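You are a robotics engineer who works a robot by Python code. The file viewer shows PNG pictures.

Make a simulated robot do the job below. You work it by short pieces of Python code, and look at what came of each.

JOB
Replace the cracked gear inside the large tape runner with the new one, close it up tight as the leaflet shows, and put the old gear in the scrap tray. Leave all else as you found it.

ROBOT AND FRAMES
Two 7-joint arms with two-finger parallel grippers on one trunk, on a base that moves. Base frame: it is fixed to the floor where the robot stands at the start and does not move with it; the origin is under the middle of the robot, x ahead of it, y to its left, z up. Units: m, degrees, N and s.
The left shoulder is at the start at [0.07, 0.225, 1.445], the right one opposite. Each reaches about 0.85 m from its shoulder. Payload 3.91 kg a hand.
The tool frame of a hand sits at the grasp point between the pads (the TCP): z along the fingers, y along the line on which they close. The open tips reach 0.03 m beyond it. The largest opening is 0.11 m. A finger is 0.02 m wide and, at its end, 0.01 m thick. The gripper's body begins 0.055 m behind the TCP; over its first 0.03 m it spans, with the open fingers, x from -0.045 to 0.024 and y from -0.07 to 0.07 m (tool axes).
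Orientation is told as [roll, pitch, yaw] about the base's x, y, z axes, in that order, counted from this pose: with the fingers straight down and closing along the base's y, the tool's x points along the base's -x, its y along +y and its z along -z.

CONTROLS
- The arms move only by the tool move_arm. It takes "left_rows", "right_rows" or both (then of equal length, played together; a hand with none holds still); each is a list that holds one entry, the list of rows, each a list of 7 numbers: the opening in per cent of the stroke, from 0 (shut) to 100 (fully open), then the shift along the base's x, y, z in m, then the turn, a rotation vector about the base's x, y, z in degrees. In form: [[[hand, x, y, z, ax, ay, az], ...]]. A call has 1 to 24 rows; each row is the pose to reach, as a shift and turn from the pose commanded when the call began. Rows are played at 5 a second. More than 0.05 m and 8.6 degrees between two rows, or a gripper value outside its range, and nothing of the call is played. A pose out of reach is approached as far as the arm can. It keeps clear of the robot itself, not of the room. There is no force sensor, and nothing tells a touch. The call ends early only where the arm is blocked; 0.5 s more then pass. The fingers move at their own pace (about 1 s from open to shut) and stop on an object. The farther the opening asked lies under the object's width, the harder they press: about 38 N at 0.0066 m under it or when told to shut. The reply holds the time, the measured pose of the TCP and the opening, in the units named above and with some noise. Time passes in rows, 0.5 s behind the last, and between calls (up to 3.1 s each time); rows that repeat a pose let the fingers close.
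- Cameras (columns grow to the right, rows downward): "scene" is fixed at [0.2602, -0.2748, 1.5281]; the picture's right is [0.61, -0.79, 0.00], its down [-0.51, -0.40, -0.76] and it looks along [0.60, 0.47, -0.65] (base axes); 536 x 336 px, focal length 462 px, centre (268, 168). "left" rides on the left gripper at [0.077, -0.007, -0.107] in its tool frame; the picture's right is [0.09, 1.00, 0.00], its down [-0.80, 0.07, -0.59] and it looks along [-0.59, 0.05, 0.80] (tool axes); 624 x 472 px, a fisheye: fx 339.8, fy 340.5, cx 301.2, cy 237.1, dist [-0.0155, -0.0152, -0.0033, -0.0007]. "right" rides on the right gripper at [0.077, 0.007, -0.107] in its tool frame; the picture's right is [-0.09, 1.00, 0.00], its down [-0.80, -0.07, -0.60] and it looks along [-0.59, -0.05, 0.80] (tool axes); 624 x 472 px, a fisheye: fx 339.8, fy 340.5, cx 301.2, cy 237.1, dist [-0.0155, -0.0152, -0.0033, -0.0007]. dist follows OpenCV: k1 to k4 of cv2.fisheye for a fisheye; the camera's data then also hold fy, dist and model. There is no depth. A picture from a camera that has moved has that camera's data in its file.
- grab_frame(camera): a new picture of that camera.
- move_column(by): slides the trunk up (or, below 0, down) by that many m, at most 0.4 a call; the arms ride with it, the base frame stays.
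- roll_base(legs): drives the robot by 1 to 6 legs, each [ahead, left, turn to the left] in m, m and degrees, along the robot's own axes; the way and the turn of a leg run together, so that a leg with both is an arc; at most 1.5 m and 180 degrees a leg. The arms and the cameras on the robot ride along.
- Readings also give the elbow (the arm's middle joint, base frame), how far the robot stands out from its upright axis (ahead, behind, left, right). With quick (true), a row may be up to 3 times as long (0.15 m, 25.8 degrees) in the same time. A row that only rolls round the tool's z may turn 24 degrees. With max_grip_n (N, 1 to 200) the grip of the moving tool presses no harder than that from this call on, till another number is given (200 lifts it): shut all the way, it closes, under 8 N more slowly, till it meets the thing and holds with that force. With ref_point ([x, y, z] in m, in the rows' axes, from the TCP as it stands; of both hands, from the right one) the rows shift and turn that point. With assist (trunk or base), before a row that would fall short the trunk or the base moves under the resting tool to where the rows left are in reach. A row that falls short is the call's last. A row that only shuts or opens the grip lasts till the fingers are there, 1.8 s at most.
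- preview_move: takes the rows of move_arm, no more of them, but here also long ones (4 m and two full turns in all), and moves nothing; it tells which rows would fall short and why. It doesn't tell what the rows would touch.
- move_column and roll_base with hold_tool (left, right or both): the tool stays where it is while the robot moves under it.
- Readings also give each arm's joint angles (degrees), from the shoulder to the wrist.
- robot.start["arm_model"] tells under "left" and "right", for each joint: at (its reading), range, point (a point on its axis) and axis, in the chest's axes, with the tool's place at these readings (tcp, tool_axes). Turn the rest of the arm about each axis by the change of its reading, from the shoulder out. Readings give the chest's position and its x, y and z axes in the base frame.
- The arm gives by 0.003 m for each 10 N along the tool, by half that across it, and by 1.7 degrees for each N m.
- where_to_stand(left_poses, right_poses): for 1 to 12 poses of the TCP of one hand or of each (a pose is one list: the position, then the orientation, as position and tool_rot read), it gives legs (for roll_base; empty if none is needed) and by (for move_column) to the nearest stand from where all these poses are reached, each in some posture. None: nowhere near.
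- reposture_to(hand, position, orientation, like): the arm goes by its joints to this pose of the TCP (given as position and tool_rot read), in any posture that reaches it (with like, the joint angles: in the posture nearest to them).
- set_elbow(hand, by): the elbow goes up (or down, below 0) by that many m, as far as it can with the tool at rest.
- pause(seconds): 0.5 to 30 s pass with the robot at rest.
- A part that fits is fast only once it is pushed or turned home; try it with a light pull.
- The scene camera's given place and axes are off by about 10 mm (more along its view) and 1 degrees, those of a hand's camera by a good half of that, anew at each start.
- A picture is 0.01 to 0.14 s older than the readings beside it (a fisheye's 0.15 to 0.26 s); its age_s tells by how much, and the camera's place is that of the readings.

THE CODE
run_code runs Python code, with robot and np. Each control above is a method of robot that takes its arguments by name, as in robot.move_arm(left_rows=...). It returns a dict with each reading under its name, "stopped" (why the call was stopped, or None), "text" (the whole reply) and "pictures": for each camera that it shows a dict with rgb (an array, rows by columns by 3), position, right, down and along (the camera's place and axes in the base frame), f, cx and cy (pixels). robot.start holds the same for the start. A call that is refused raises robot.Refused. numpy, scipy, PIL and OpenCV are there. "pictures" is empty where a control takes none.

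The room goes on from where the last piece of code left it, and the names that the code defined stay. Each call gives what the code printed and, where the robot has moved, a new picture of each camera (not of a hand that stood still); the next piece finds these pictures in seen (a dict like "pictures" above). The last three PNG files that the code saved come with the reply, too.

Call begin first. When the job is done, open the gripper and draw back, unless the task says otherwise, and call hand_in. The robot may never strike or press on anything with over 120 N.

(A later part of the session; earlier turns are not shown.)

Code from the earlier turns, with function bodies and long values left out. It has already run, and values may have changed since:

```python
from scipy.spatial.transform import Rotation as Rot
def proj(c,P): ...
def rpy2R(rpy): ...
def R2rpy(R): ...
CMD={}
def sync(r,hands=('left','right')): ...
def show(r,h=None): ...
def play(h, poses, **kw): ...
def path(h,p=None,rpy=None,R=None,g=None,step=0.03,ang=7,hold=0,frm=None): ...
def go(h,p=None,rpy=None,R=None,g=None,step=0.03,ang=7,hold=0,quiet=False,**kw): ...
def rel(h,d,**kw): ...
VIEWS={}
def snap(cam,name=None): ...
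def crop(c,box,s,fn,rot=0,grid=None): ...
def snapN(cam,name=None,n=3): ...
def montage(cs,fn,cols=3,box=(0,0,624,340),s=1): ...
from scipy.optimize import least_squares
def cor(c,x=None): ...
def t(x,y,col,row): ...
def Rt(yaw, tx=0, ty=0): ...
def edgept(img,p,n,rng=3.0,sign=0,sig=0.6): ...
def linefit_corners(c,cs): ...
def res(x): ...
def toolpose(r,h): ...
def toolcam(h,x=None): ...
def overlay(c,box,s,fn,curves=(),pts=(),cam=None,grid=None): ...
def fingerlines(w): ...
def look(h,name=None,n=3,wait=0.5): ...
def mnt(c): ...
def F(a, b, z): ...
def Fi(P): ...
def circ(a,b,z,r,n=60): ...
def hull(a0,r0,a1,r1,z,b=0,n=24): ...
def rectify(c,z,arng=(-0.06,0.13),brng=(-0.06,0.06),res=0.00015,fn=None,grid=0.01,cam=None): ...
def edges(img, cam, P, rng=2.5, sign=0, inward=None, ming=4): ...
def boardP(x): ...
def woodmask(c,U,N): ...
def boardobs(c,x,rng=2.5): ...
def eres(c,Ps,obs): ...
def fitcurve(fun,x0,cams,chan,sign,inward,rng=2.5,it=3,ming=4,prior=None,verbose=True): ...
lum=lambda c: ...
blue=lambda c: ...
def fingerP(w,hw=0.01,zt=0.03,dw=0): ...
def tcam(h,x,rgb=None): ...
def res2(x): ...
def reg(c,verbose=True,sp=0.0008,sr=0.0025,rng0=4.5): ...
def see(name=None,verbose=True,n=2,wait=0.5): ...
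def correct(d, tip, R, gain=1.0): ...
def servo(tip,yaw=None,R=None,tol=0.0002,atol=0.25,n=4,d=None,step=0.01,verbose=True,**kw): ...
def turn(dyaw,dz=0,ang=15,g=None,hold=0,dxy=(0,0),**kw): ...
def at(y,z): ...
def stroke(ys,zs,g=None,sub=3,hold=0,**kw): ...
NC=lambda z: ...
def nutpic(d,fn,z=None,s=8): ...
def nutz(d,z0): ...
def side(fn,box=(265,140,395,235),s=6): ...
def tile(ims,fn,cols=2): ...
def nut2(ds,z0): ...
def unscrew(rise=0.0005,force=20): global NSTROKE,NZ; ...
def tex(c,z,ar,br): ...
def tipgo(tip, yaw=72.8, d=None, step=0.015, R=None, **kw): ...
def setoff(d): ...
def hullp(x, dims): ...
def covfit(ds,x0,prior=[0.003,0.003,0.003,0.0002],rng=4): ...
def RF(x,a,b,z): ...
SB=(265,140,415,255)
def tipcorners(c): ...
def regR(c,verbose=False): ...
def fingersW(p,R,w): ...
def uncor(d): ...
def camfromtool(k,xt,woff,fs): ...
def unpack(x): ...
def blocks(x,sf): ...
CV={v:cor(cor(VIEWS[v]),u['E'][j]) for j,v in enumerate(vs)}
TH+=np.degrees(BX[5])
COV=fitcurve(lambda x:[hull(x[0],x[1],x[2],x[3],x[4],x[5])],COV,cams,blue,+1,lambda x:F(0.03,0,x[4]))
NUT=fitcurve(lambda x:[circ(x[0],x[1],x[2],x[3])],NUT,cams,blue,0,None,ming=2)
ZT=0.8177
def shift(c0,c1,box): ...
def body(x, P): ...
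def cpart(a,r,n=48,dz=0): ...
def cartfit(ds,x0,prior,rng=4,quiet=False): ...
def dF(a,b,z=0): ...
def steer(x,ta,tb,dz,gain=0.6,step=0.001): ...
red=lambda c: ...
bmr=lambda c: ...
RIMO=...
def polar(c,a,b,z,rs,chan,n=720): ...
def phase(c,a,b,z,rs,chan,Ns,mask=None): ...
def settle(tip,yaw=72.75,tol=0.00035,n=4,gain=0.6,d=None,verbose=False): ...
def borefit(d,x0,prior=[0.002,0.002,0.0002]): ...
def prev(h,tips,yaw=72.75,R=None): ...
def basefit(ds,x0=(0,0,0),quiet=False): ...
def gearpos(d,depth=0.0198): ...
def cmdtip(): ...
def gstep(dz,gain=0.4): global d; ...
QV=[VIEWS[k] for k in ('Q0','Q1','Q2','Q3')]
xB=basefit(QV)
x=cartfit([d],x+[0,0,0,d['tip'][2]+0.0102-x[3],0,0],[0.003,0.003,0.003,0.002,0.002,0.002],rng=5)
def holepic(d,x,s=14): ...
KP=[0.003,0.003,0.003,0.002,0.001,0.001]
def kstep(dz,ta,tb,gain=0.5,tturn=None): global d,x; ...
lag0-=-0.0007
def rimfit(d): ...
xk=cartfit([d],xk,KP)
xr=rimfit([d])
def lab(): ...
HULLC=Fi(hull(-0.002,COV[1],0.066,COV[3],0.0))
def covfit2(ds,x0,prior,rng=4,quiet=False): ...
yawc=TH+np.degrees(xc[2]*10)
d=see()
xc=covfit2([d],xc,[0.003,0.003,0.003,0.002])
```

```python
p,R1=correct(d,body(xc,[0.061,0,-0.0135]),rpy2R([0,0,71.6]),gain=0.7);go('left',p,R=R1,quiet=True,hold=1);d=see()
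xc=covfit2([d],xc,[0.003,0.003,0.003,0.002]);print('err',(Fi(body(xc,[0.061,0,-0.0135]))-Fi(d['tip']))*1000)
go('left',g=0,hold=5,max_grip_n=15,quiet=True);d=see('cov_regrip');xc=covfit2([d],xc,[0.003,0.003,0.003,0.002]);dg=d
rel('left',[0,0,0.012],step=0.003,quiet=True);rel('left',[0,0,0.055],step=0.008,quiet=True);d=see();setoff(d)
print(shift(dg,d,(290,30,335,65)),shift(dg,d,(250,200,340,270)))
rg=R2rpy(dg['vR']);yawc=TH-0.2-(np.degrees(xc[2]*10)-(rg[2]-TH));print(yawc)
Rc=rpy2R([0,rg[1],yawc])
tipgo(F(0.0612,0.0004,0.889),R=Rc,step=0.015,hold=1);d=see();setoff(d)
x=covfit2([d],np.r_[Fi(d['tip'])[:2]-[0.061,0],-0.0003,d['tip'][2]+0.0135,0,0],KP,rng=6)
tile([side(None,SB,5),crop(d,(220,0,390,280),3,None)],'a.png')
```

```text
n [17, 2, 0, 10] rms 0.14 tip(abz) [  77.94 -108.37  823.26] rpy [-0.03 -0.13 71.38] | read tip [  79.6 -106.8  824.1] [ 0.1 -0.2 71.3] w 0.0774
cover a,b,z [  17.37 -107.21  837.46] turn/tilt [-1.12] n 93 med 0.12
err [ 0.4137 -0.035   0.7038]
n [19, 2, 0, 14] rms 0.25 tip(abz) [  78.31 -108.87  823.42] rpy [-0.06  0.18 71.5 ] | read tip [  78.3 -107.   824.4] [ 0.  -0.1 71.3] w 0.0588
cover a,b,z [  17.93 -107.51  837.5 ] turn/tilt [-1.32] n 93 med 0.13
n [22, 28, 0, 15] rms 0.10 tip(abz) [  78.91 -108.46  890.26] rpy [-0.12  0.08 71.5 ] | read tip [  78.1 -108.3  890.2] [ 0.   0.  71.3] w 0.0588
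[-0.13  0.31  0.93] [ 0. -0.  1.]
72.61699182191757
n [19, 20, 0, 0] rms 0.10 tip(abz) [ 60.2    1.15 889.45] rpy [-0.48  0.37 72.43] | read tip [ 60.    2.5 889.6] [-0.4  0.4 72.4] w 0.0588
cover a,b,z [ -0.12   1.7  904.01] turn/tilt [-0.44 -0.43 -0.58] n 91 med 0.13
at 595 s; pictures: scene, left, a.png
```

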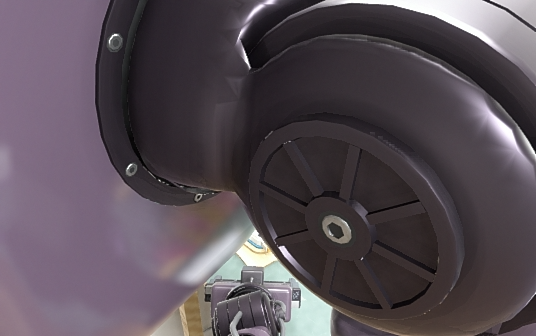

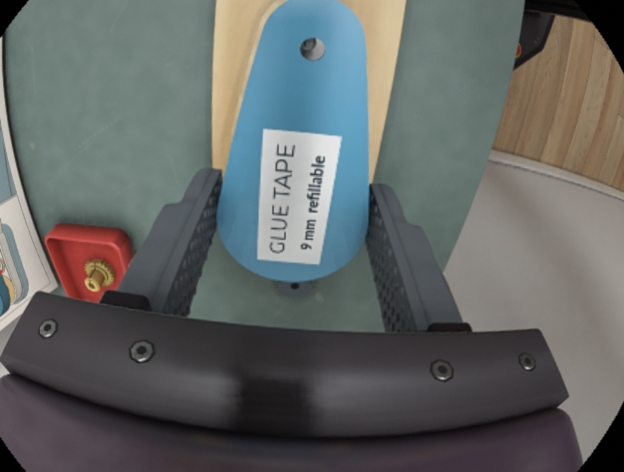

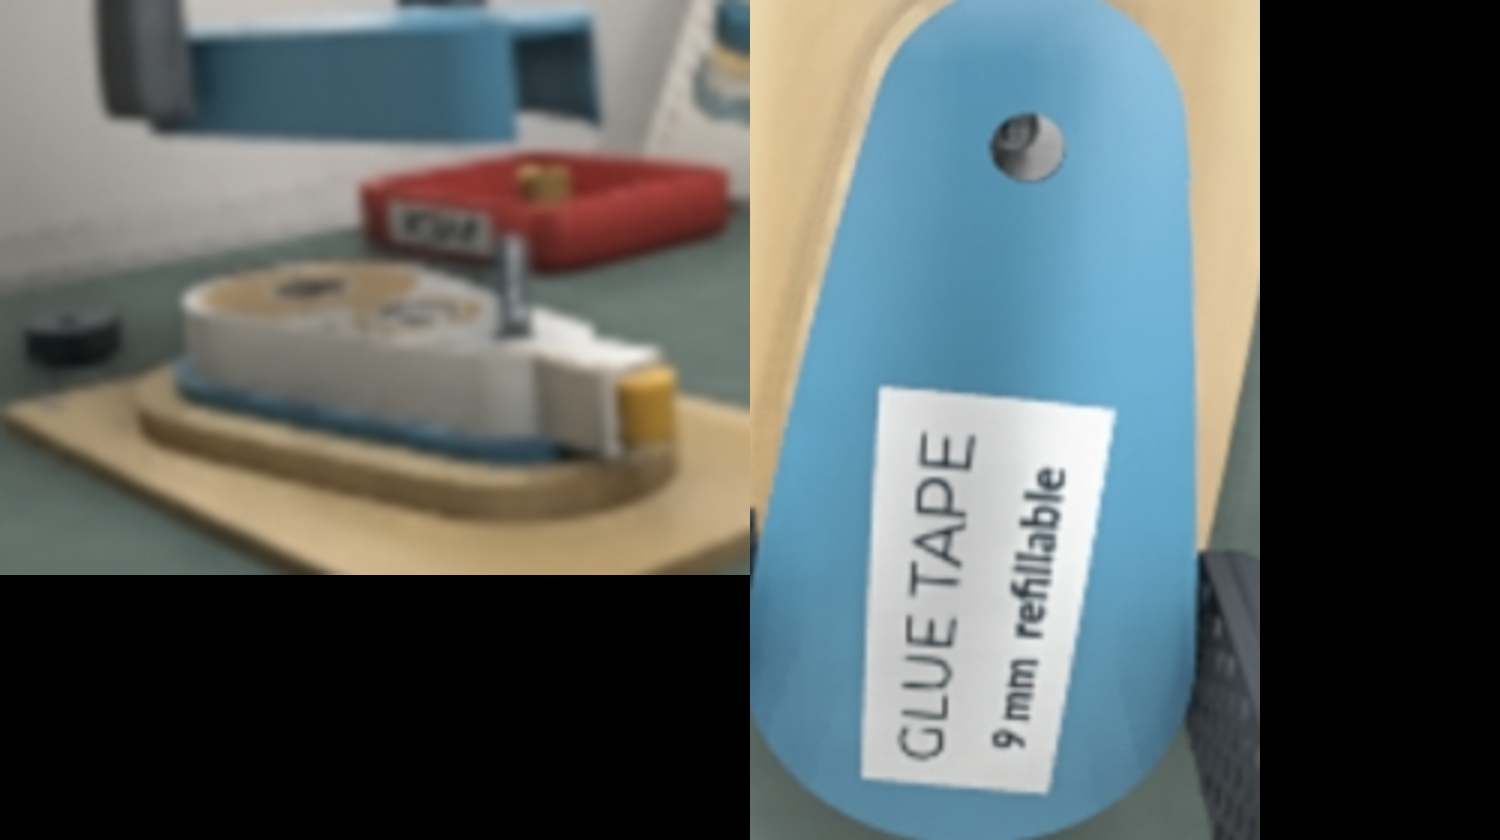

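```python
Rc=rpy2R([0,0.0,72.7])
def cfit(d,dp):
    global x
    x=covfit2([d],x+np.r_[Fi(d['tip'])-Fi(dp['tip']),0,0,0][[0,1,3,2,4,5]],KP,quiet=True)
def crep(d,lag=0):
    print('hole',np.round(x[:2]*1000,2),'big',np.round(Fi(body(x,[0.066,0,0]))*1000,2),'turn/tilt',np.round(np.degrees(np.r_[x[2],x[4:]]*10),2),'tipz %.2f lag %.2f'%(d['tip'][2]*1000,lag*1000))
dp=d;p,R1=correct(d,F(0.0605,0.0004,0.872),Rc,gain=0.9);go('left',p,R=R1,step=0.004,quiet=True,hold=1);d=see();cfit(d,dp);crep(d)
dp=d;rel('left',dF(0.6*(0.0002-x[0]),0.6*(0.0007-x[1]),0.8605-d['tip'][2]),step=0.003,quiet=True,hold=1);d=see(n=4);cfit(d,dp);crep(d)
xB=np.array([0.0002,0.00062,-0.00045])
def holepic2(d,x,s=14):
    u,v=proj(d,body(x,[0,0,0]))
    return overlay(d,(u-22,v-22,u+22,v+22),s,None,curves=[(body(x,cpart(0,0.0037)),'red'),(circ(xB[0],xB[1],0.8645,0.003),'lime')])
tile([side(None,SB,5),holepic2(d,x)],'a.png')
```

```text
n [17, 19, 0, 0] rms 0.08 tip(abz) [ 60.19   0.55 873.58] rpy [ 0.04  0.01 72.45] | read tip [ 60.3   2.1 875.2] [ 0.1  0.1 72.3] w 0.0588
hole [-0.36  0.93] big [ 65.64   0.46 887.89] turn/tilt [-0.4  -0.22 -0.44] tipz 873.58 lag 0.00
n [15, 18, 0, 2] rms 0.09 tip(abz) [ 61.48   0.28 860.69] rpy [ 0.11  0.15 72.43] | read tip [ 62.    1.1 862.3] [ 0.2  0.1 72.4] w 0.0588
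hole [0.96 0.63] big [ 66.96   0.17 875.02] turn/tilt [-0.4  -0.37 -0.29] tipz 860.69 lag 0.00
at 598 s; pictures: scene, left, a.png
```

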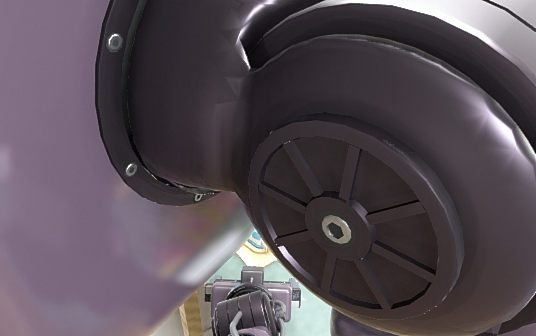

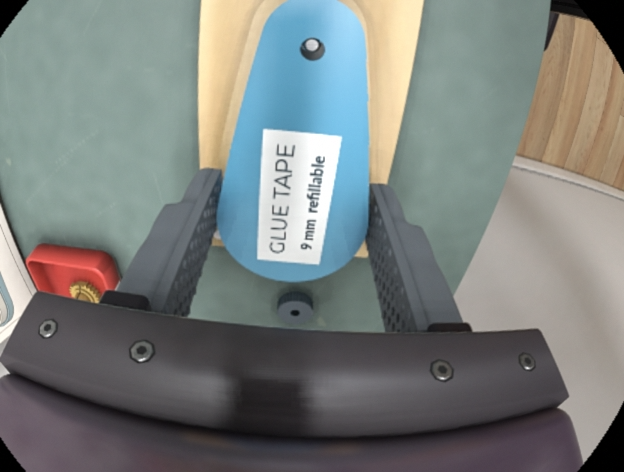

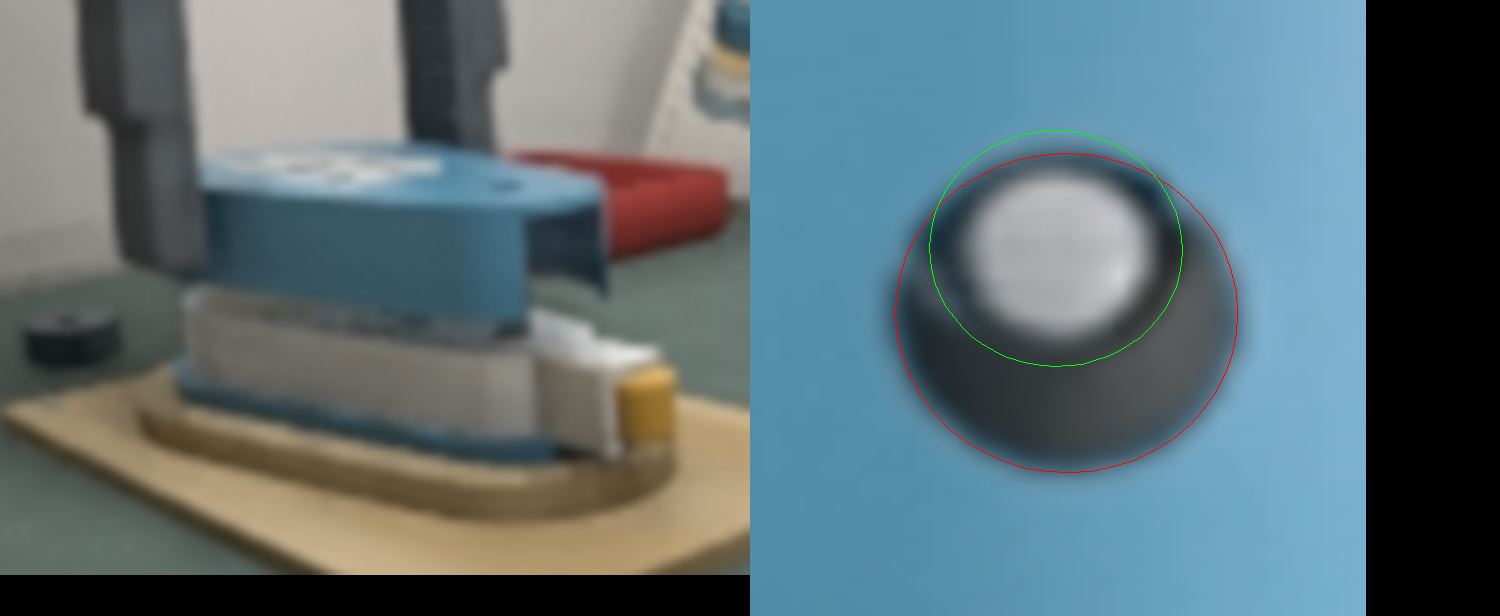

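```python
def cstep(dz,ta,tb,gain=0.4,dyaw=0):
    global d
    e=np.array([ta-x[0],tb-x[1]]);dp=d
    R=Rot.from_rotvec([0,0,np.radians(dyaw)]).as_matrix()@CMD['left'][1]
    go('left',CMD['left'][0]+dF(gain*e[0],gain*e[1],-dz),R=R,quiet=True,step=0.001);d=see(verbose=False);cfit(d,dp)
    lag=d['tip'][2]-cmdtip()[2]+lag0;crep(d,lag)
    return lag
lag0=cmdtip()[2]-d['tip'][2];print(lag0);dref=d
cstep(0.001,0.0002,0.0007,0.6,dyaw=0.15)
for i in range(18):
    if cstep(0.0015,0.0002,0.00065,0.35)>0.002: print('stop');break
print(shift(dref,d,(250,120,350,270)))
tile([side(None,SB,5),crop(d,(220,0,390,280),3,None)],'a.png')
```

```text
0.0005286227705119106
hole [0.59 0.12] big [ 66.59   0.23 873.91] turn/tilt [ 0.1  -0.34 -0.21] tipz 859.55 lag -0.14
hole [0.54 0.58] big [ 66.53   0.74 873.07] turn/tilt [ 0.14 -0.24 -0.18] tipz 858.76 lag 0.56
hole [-0.16 -0.29] big [ 65.84  -0.13 870.53] turn/tilt [ 0.14 -0.08 -0.03] tipz 856.41 lag -0.29
hole [ 0.8  -0.38] big [ 66.8   -0.25 869.94] turn/tilt [ 0.12 -0.33 -0.04] tipz 855.68 lag 0.49
hole [-0.88  0.02] big [ 65.12   0.21 868.01] turn/tilt [ 0.17 -0.28 -0.04] tipz 853.69 lag -0.00
hole [-0.85  0.88] big [ 65.15   1.04 866.49] turn/tilt [ 0.14 -0.18 -0.03] tipz 852.32 lag 0.13
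hole [0.59 0.72] big [ 66.59   0.88 864.87] turn/tilt [ 0.14 -0.2   0.02] tipz 850.58 lag -0.12
hole [0.39 0.88] big [ 66.39   1.1  862.66] turn/tilt [ 0.19 -0.33  0.12] tipz 848.56 lag -0.63
hole [-0.49  0.65] big [ 65.51   0.75 862.09] turn/tilt [ 0.08 -0.12  0.06] tipz 848.03 lag 0.34
hole [0.4  0.44] big [ 66.4    0.5  859.21] turn/tilt [ 0.05  0.02 -0.03] tipz 845.37 lag -0.82
hole [0.18 0.94] big [ 66.18   1.04 858.39] turn/tilt [ 0.09 -0.04 -0.03] tipz 844.45 lag -0.25
hole [0.35 0.8 ] big [ 66.35   0.88 856.79] turn/tilt [ 0.07 -0.06 -0.14] tipz 842.81 lag -0.39
hole [0.4  0.69] big [ 66.4    0.75 855.44] turn/tilt [ 0.05 -0.27 -0.16] tipz 841.22 lag -0.47
hole [0.79 0.7 ] big [ 66.79   0.78 854.3 ] turn/tilt [ 0.07 -0.22 -0.28] tipz 840.12 lag -0.08
hole [0.53 0.34] big [ 66.53   0.39 853.91] turn/tilt [ 0.05  0.03 -0.26] tipz 840.01 lag 1.32
hole [0.41 0.25] big [ 66.41   0.29 853.84] turn/tilt [ 0.04 -0.   -0.29] tipz 839.92 lag 2.72
stop
[0.01 0.   1.  ]
at 616 s; pictures: scene, left, a.png
```

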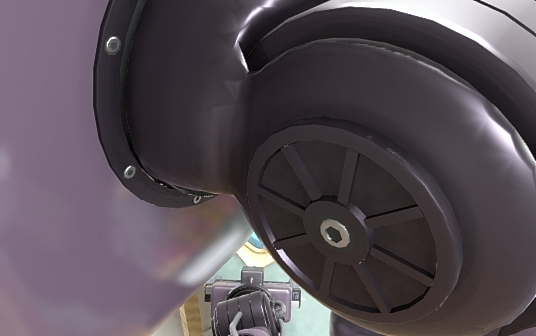

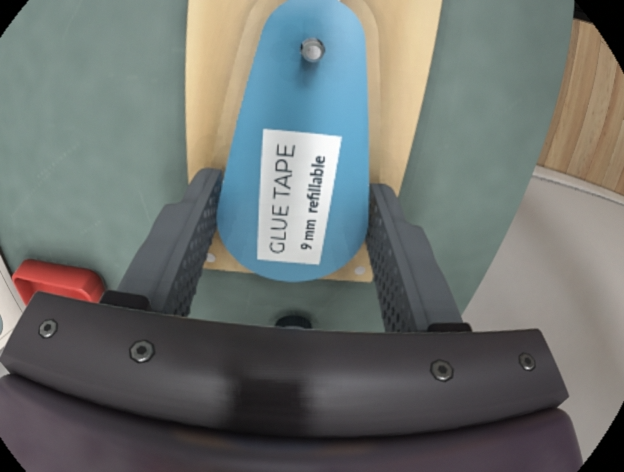

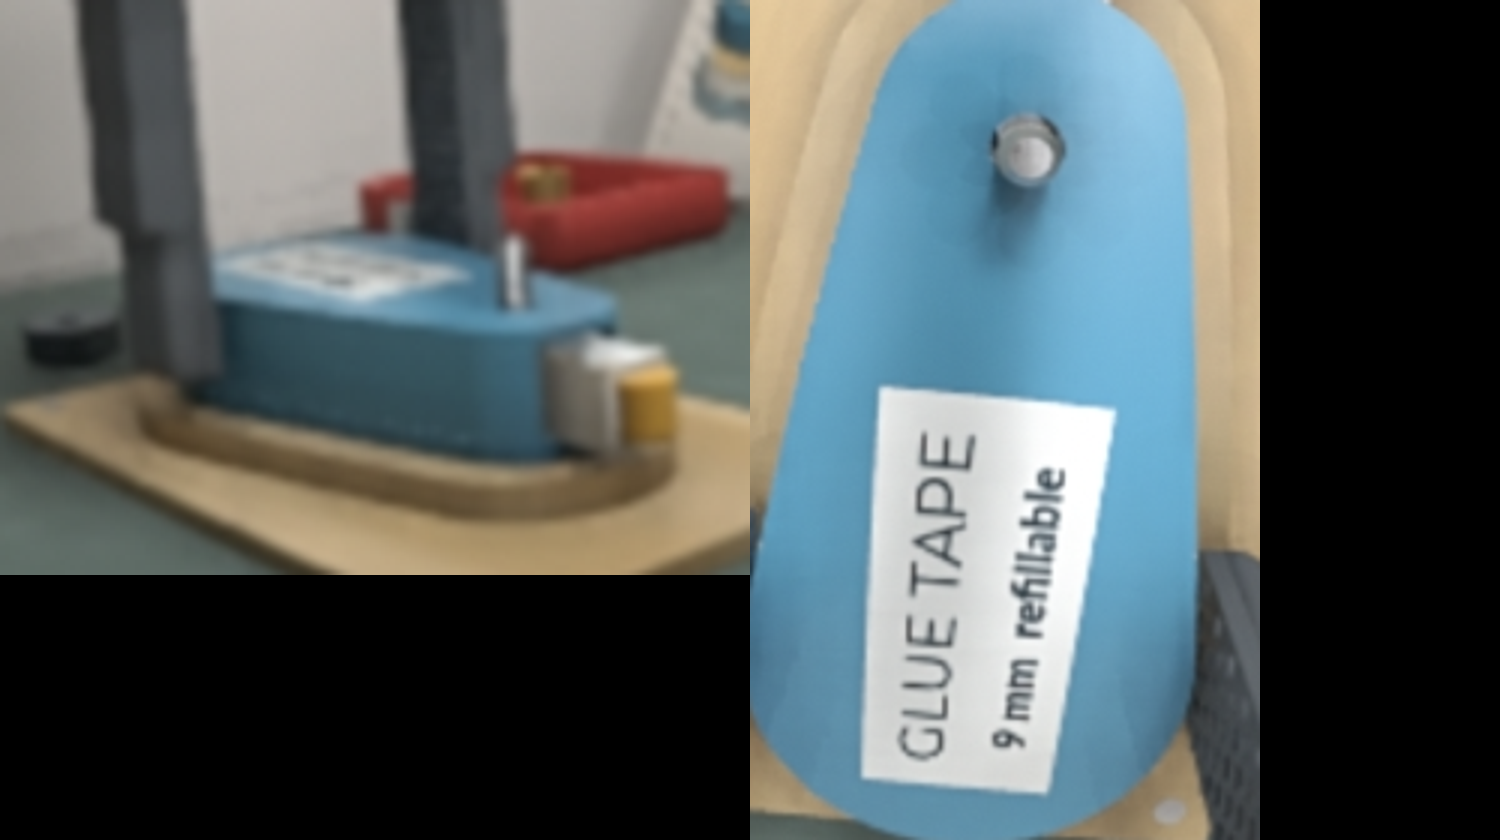

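```python
rel('left',[0,0,0.0026],step=0.001,quiet=True)
go('left',g=70,hold=4,quiet=True)
rel('left',[0,0,0.035],step=0.008,quiet=True);d=see('C5',n=4);setoff(d)
xc=covfit2([d],x,KP)
def studfit(d,x0):
    x=fitcurve(lambda x:[circ(x[0],x[1],0.8662,x[2],n=24)],[x0[0],x0[1],0.002],[d],lum,+1,lambda x:F(x[0],x[1],0.8662),rng=2.5,prior=[0.002,0.002,0.0003],verbose=False)
    print('stud',np.round(x*1000,2));return x
xs=studfit(d,xc[:2]);I0=holepic2(d,xc)
go('left',g=36,hold=2,quiet=True)
tipgo(F(0.170,0.0098,0.875),72.75,step=0.015)
tipgo(F(0.170,0.0098,0.84),72.75,step=0.008,hold=1);d=see();setoff(d)
def nutfit(d,x0,prior=[0.003,0.003,0.0001]):
    x=fitcurve(lambda x:[circ(x[0],x[1],x[2],0.0034,n=24)],x0,[d],blue,-1,lambda x:F(*x[:3]),rng=4,prior=prior,verbose=False,ming=2)
    print('nut hole',np.round(x*1000,2));return x
xn=nutfit(d,[0.170,0.0098,ZT+0.0106])
u,v=proj(d,F(*xn))
tile([I0,overlay(d,(u-45,v-45,u+45,v+45),7,None,curves=[(circ(*xn,0.0034),'red'),(circ(*xn,NUT[3]),'red'),(circ(xn[0],xn[1],ZT,NUT[3]),'yellow')])],'a.png')
```

```text
n [19, 27, 0, 18] rms 0.13 tip(abz) [ 60.01   0.55 874.46] rpy [ 0.16  0.09 72.94] | read tip [ 60.5   1.1 876. ] [ 0.3  0.1 72.9] w 0.0768
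cover a,b,z [ -0.13  -0.93 854.91] turn/tilt [ 0.12 -0.42 -0.27] n 87 med 0.13
stud [ 0.04 -0.14  1.99]
n [4, 6, 0, 18] rms 0.09 tip(abz) [169.79   9.95 839.  ] rpy [-0.43  0.19 72.41] | read tip [169.   11.2 839.3] [-0.4  0.2 72.4] w 0.0397
nut hole [170.48   9.63 828.3 ]
at 628 s; pictures: scene, left, a.png
```

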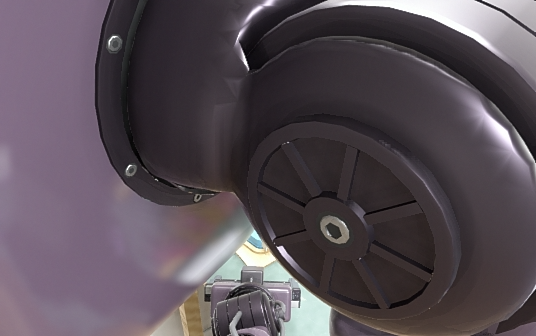

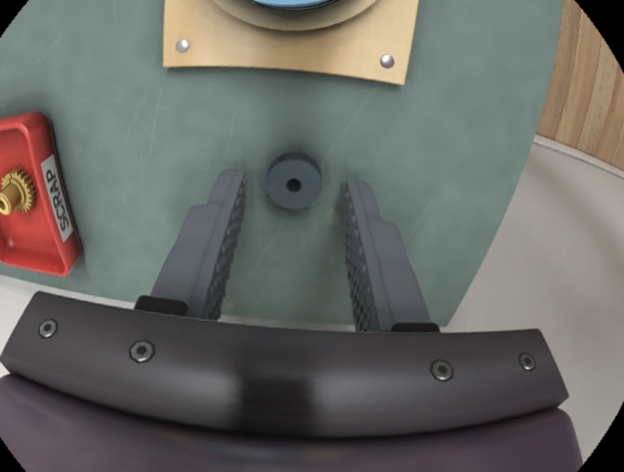

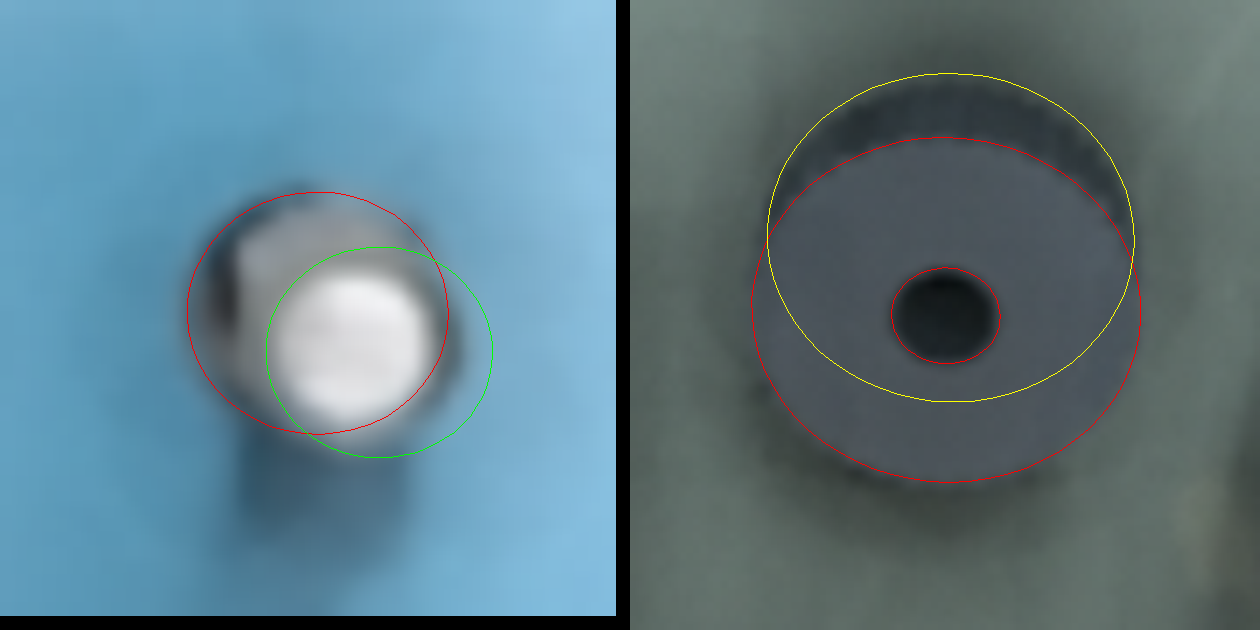

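```python
XN=xn.copy()
tipgo(F(0.17,0.0098,0.882),72.75,step=0.01)
go('left',g=100,quiet=True)
tipgo(F(0.04,0,0.882),72.75,hold=1);d=see('D0',n=4);setoff(d)
tipgo(F(0.035,0.0,0.880),162.75,hold=1);see('D1',n=4)
tipgo(F(0.035,0.0,0.880),72.75)
tipgo(F(0.035,0.0,0.880),-17.25,hold=1);see('D2',n=4)
tipgo(F(0.066,0,0.880),72.75,hold=1);d=see('D3',n=4);setoff(d)
DV=[VIEWS[k] for k in ('D0','D1','D2','D3')]
xc=covfit2(DV,[0,-0.0007,0.0002,0.8542,0,0],KP)
xh=covfit(DV,[0,-0.0007,0.0002,0.8542],prior=[0.003]*4)
xs=studfit(d,[0,0])
tile([rectify(VIEWS[k],0.8348,(-0.04,0.11),(-0.045,0.045),res=0.00017) for k in ('D1','D2')]+[rectify(CV[k],0.8348,(-0.04,0.11),(-0.045,0.045),res=0.00017) for k in ('A4','A0')],'a.png')
side('b.png',SB,7)
```

```text
n [29, 30, 0, 13] rms 0.11 tip(abz) [ 39.79  -0.35 883.23] rpy [-0.24  0.36 72.54] | read tip [ 39.7   1.1 884.5] [-0.2  0.3 72.4] w 0.1099
n [30, 27, 13, 13] rms 0.15 tip(abz) [ 36.4    0.32 880.29] rpy [ -0.39  -0.09 162.51] | read tip [ 36.8   2.9 880.5] [ -0.2  -0.1 162.3] w 0.1099
n [24, 30, 12, 12] rms 0.16 tip(abz) [ 36.45   1.04 879.69] rpy [ -0.4    0.11 -17.45] | read tip [ 36.7   1.2 879.7] [ -0.1   0.  -17.4] w 0.1099
n [24, 26, 0, 18] rms 0.15 tip(abz) [ 66.18   0.16 880.11] rpy [-0.48  0.16 72.54] | read tip [ 66.5  -0.3 882.2] [-0.3  0.1 72.5] w 0.1099
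cover a,b,z [  0.04  -0.78 854.86] turn/tilt [ 0.01 -0.46  0.04] n 310 med 0.13
cover a,b,z [ -0.01  -0.97 854.46] turn 0.16
stud [-0.21 -0.47  2.47]
at 647 s; pictures: scene, left, a.png, b.png
```

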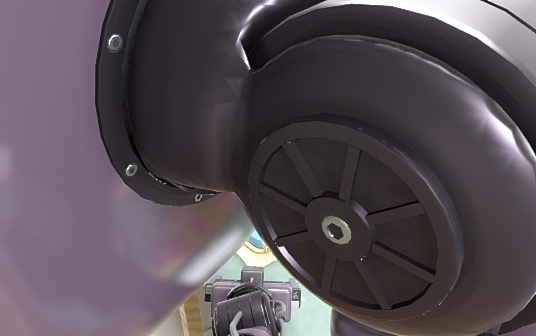

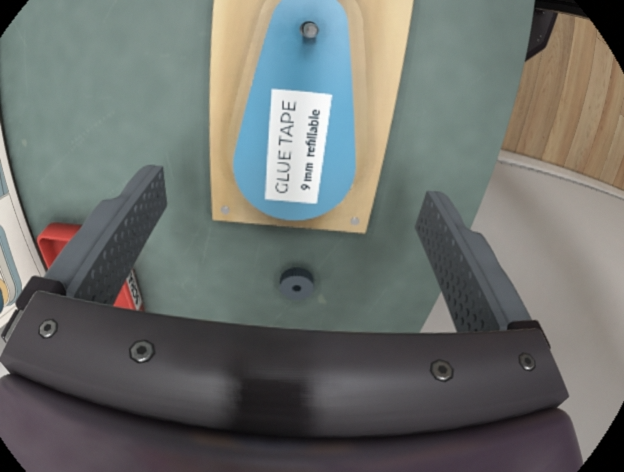

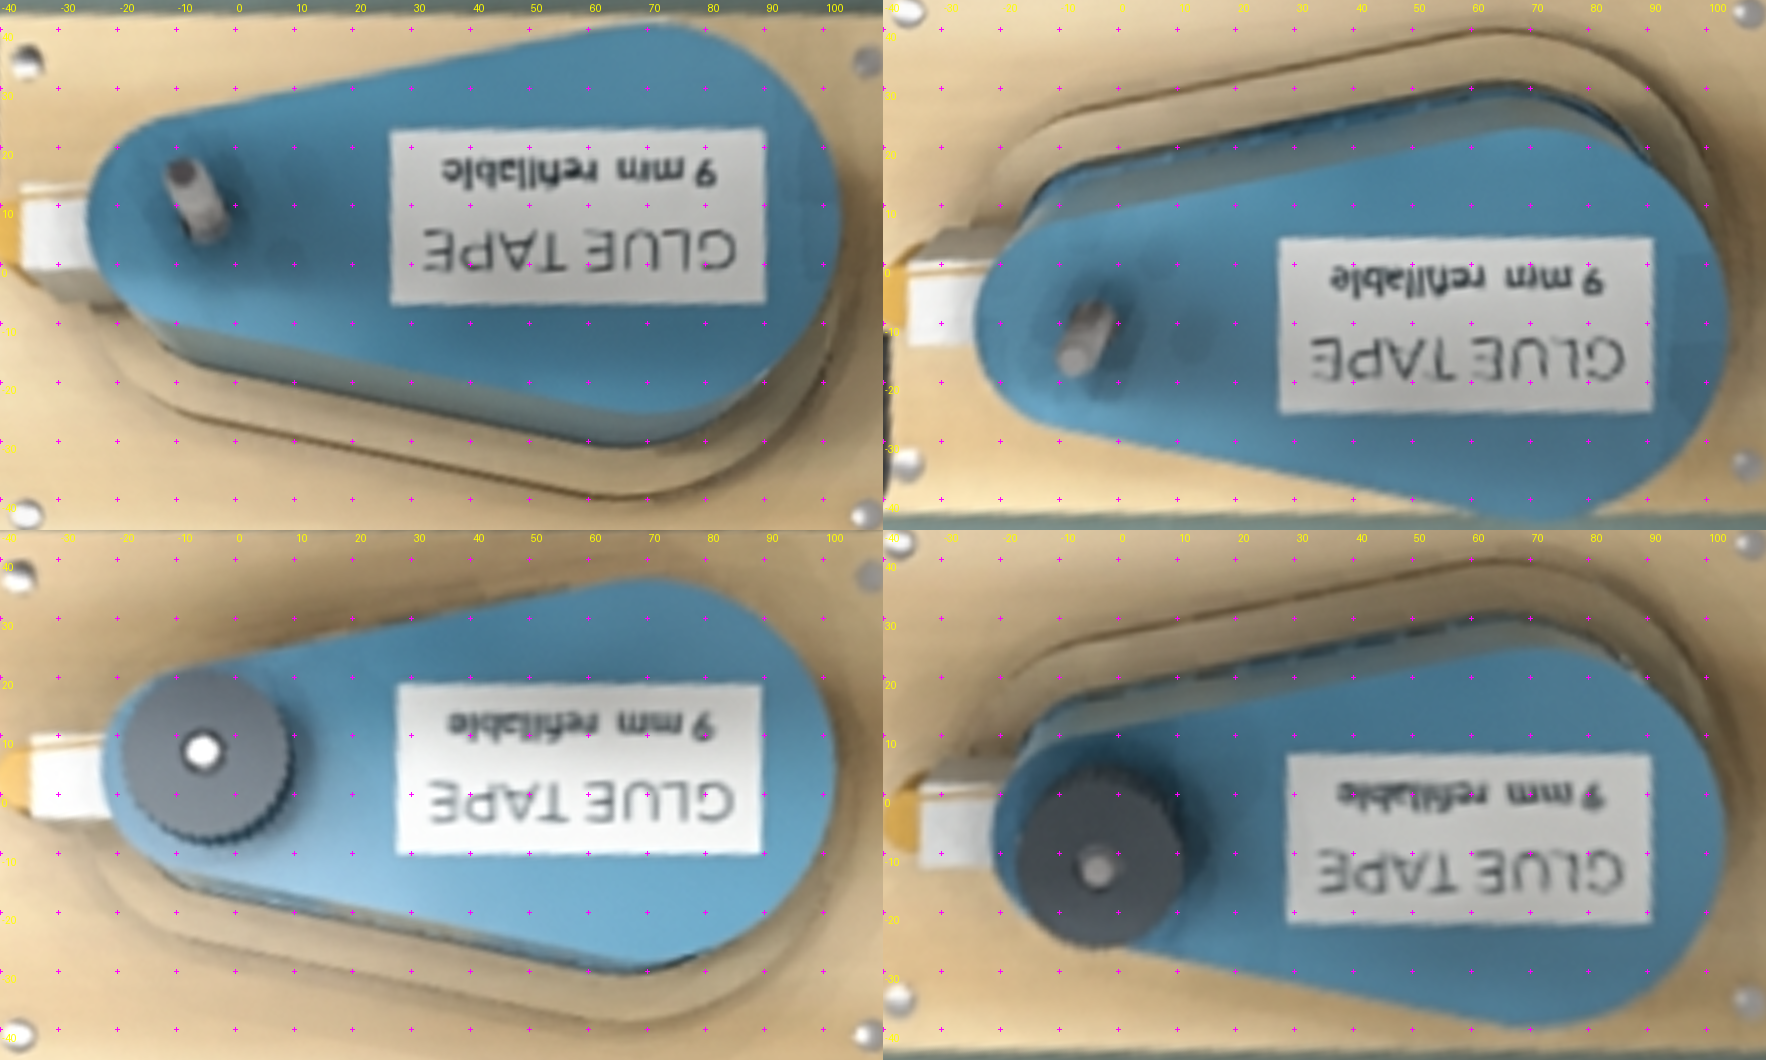

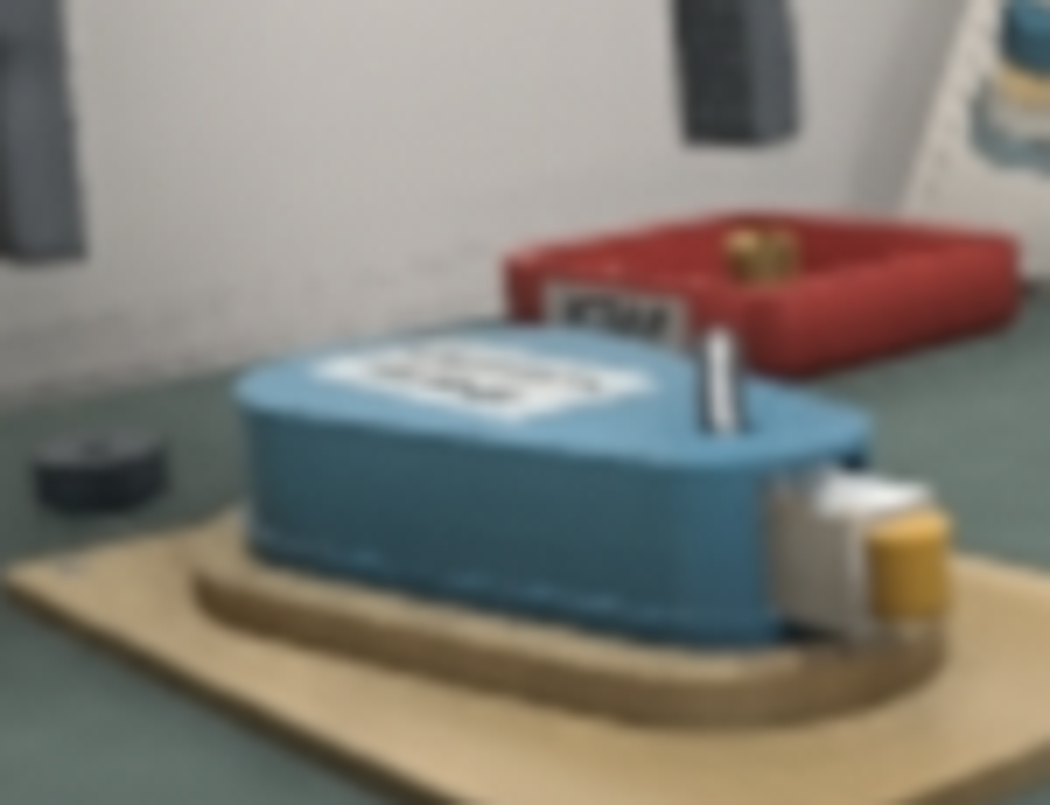

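```python
def covfit3(ds,x0,prior=KP):
    x=np.array(x0,float);xi=x.copy();Ps=lab()+[HULLC]
    for k in range(3):
        obs=[[edges(red(c),c,body(x,P),2,+1,body(x,[0.056,0,0]),8) for P in Ps[:4]]+[edges(blue(c),c,body(x,Ps[4]),2,+1,body(x,[0.03,0,0]),6)] for c in ds]
        s=least_squares(lambda x:np.concatenate([eres(c,[body(x,P) for P in Ps],o)/0.3 for c,o in zip(ds,obs)]+[(x-xi)/np.array(prior)]),x,x_scale=0.001,loss='cauchy');x=s.x
    print('cover a,b,z',np.round(x[[0,1,3]]*1000,2),'turn/tilt',np.round(np.degrees(np.r_[x[2],x[4:]]*10),2),'tail z',round(Fi(body(x,[0.066,0,0]))[2]*1000,2));return x
covfit3(list(CV.values()),[0,0.0002,0,0.8542,0,0]);xc=covfit3(DV,xc)
ims=[]
for c in DV:
    u,v=proj(c,F(0,-0.0002,0.8662));ims.append(overlay(c,(u-14,v-14,u+14,v+14),16,None,curves=[(circ(0,-0.0002,0.8662,0.002),'red'),(circ(0,-0.0002,0.8648,0.003),'lime')]))
tile(ims,'a.png',cols=4)
```

```text
cover a,b,z [ -0.09   0.19 854.25] turn/tilt [-0.02  0.01 -0.16] tail z 854.26
cover a,b,z [  0.05  -0.95 854.71] turn/tilt [ 0.16 -0.37  0.11] tail z 854.29
at 647 s; pictures: a.png
```

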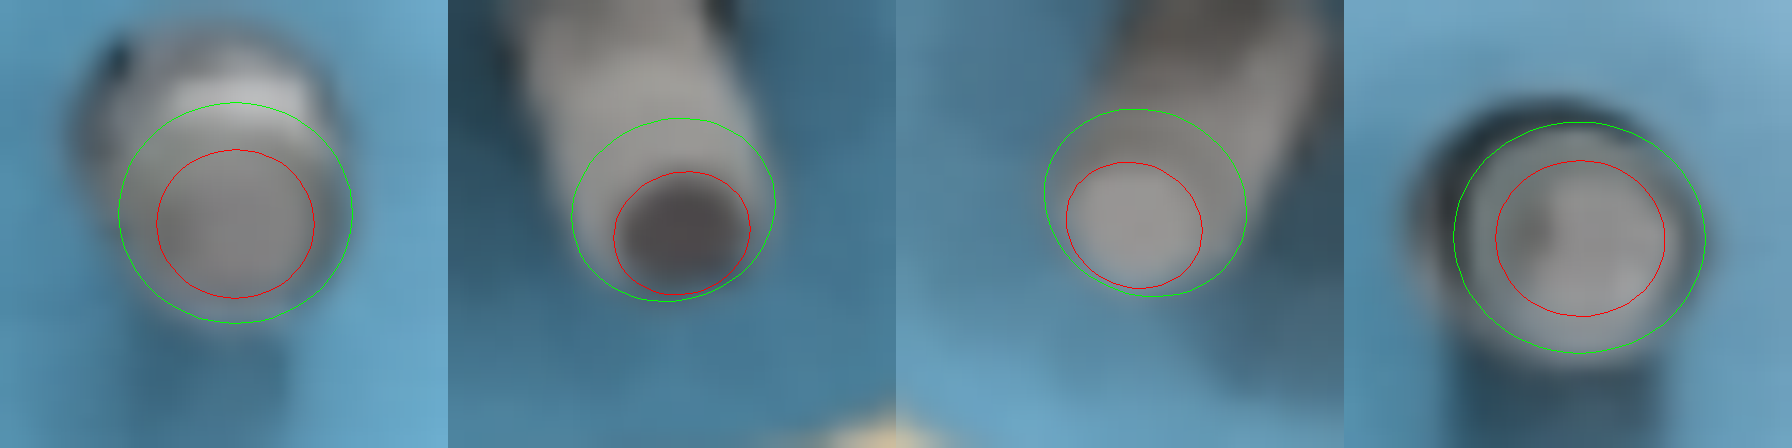

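```python
go('left',g=66,hold=2,quiet=True)
p,R1=correct(d,F(0.061,-0.0008,0.86),rpy2R([0,0.1,72.9]),gain=0.8);go('left',p,R=R1,step=0.006,quiet=True,hold=1);d=see();setoff(d)
rel('left',F(0.061,-0.0008,0.8408)-d['tip'],step=0.004,quiet=True,hold=1)
d=settle(F(0.061,-0.0007,0.8408));x=covfit3([d],xc)
go('left',g=0,hold=5,max_grip_n=10,quiet=True);d=see();x=covfit3([d],x)
lag0=cmdtip()[2]-d['tip'][2]
def cfit(d,dp):
    global x
    x=covfit3([d],x+np.r_[Fi(d['tip'])-Fi(dp['tip']),0,0,0][[0,1,3,2,4,5]])
cstep(-0.0012,0,-0.0001,0.6)
for i in range(3):
    if abs(x[1]+0.0001)<0.00025 and abs(x[0])<0.00035: break
    cstep(0,0,-0.0001,0.5)
tile([side(None,SB,5),holepic2(d,x)],'a.png')
```

```text
n [18, 21, 0, 15] rms 0.12 tip(abz) [ 62.94  -0.9  863.9 ] rpy [-0.1   0.16 73.03] | read tip [ 63.    0.1 864.1] [-0.1  0.2 72.9] w 0.0732
settled tip [ 60.98  -0.47 841.16] aim [ 61.   -0.7 840.8] [-0.22  0.22 73.05]
cover a,b,z [  0.28  -0.95 854.21] turn/tilt [ 0.23 -0.16 -0.28] tail z 854.03
n [15, 17, 0, 10] rms 0.13 tip(abz) [ 60.93  -0.22 841.9 ] rpy [-0.02  0.22 73.06] | read tip [ 61.8   0.9 842.7] [ 0.1  0.2 73. ] w 0.0588
cover a,b,z [ -0.21  -0.68 854.13] turn/tilt [ 0.42 -0.12 -0.22] tail z 853.99
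cover a,b,z [ -0.28   0.11 854.29] turn/tilt [ 0.43 -0.12 -0.12] tail z 854.15
hole [-0.28  0.11] big [ 65.72   0.6  854.15] turn/tilt [ 0.43 -0.12 -0.12] tipz 842.06 lag -1.04
at 663 s; pictures: scene, left, a.png
```

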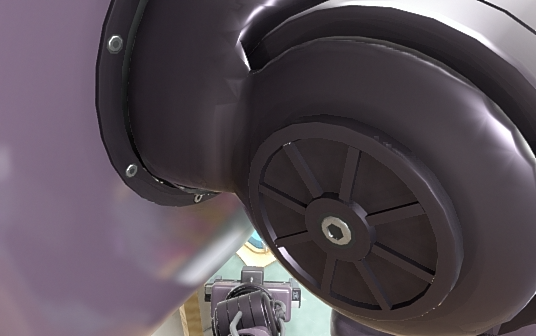

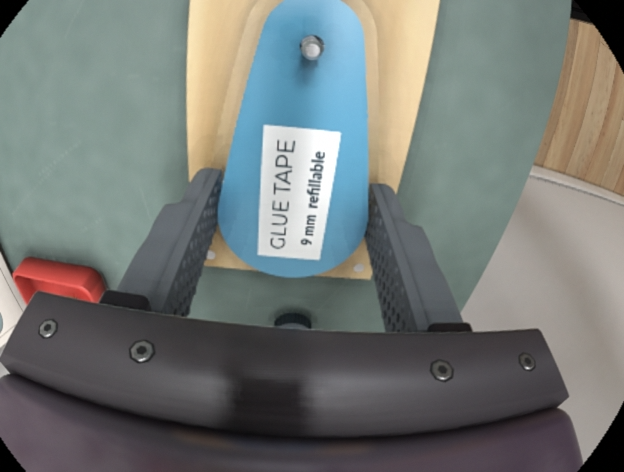

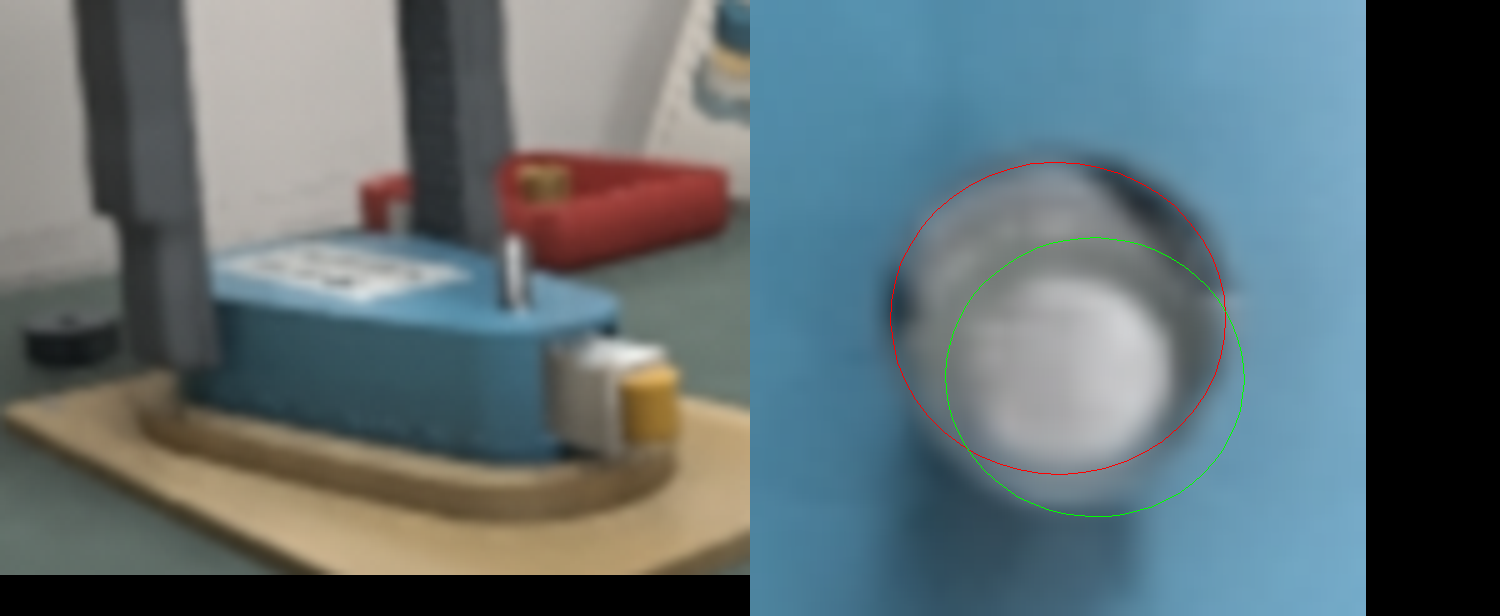

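```python
dp=d;R=Rot.from_rotvec([0,0,np.radians(-0.2)]).as_matrix()@CMD['left'][1]
go('left',CMD['left'][0]+dF(0.0001,-0.0003,0),R=R,quiet=True,hold=1);d=see();cfit(d,dp)
go('left',g=64,hold=4,quiet=True);dp=d;d=see();x=covfit3([d],x)
rel('left',[0,0,0.04],step=0.008,quiet=True);d=see('E3',n=4);setoff(d)
go('left',g=100,quiet=True)
tipgo(F(0.035,0.0,0.880),162.75,hold=1);see('E1',n=4)
tipgo(F(0.035,0.0,0.880),72.75)
tipgo(F(0.035,0.0,0.880),-17.25,hold=1);see('E2',n=4)
tipgo(F(0.045,0,0.880),72.75,hold=1);d=see('E0',n=4);setoff(d)
EV4=[VIEWS[k] for k in ('E0','E1','E2','E3')]
xc=covfit3(EV4,x)
ims=[]
for c in EV4:
    u,v=proj(c,F(0,-0.0001,0.8662));ims.append(overlay(c,(u-14,v-14,u+14,v+14),16,None,curves=[(circ(0,-0.0001,0.8662,0.002),'red'),(circ(0,-0.0001,0.8648,0.003),'lime')]))
tile(ims,'b.png',cols=4)
tile([rectify(VIEWS[k],0.8348,(-0.04,0.11),(-0.045,0.045),res=0.00017) for k in ('E1','E2')],'a.png')
```

```text
n [16, 17, 0, 10] rms 0.13 tip(abz) [ 60.46   0.   842.44] rpy [ 0.14  0.28 72.55] | read tip [ 60.9   1.6 842.8] [ 0.2  0.3 72.5] w 0.0588
cover a,b,z [ -0.68   0.07 854.69] turn/tilt [-0.11 -0.15  0.01] tail z 854.51
n [15, 19, 0, 10] rms 0.13 tip(abz) [ 61.25  -0.03 842.81] rpy [ 0.11  0.32 72.56] | read tip [ 61.6   2.4 843.5] [ 0.3  0.3 72.5] w 0.0705
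cover a,b,z [  0.22   0.1  854.29] turn/tilt [-0.01 -0.22 -0.17] tail z 854.03
n [20, 27, 0, 18] rms 0.14 tip(abz) [ 61.15  -0.21 881.95] rpy [ 0.15  0.26 72.54] | read tip [ 61.6   1.1 883.3] [ 0.3  0.3 72.5] w 0.0705
n [30, 25, 12, 13] rms 0.14 tip(abz) [ 36.24  -0.7  880.83] rpy [ -0.37   0.1  162.46] | read tip [ 35.9   2.1 880.3] [ -0.3   0.1 162.4] w 0.1094
n [25, 30, 12, 12] rms 0.14 tip(abz) [ 34.8    0.35 879.87] rpy [ -0.49   0.02 -17.52] | read tip [ 34.1   1.6 881.1] [ -0.5   0.1 -17.5] w 0.1094
n [28, 30, 0, 14] rms 0.11 tip(abz) [ 44.98   0.25 880.43] rpy [-0.59  0.15 72.52] | read tip [ 44.8   1.5 881.5] [-0.4 -0.1 72.4] w 0.1094
cover a,b,z [ -0.09   0.09 854.55] turn/tilt [-0.05 -0.27 -0.12] tail z 854.24
at 683 s; pictures: scene, left, b.png, a.png
```

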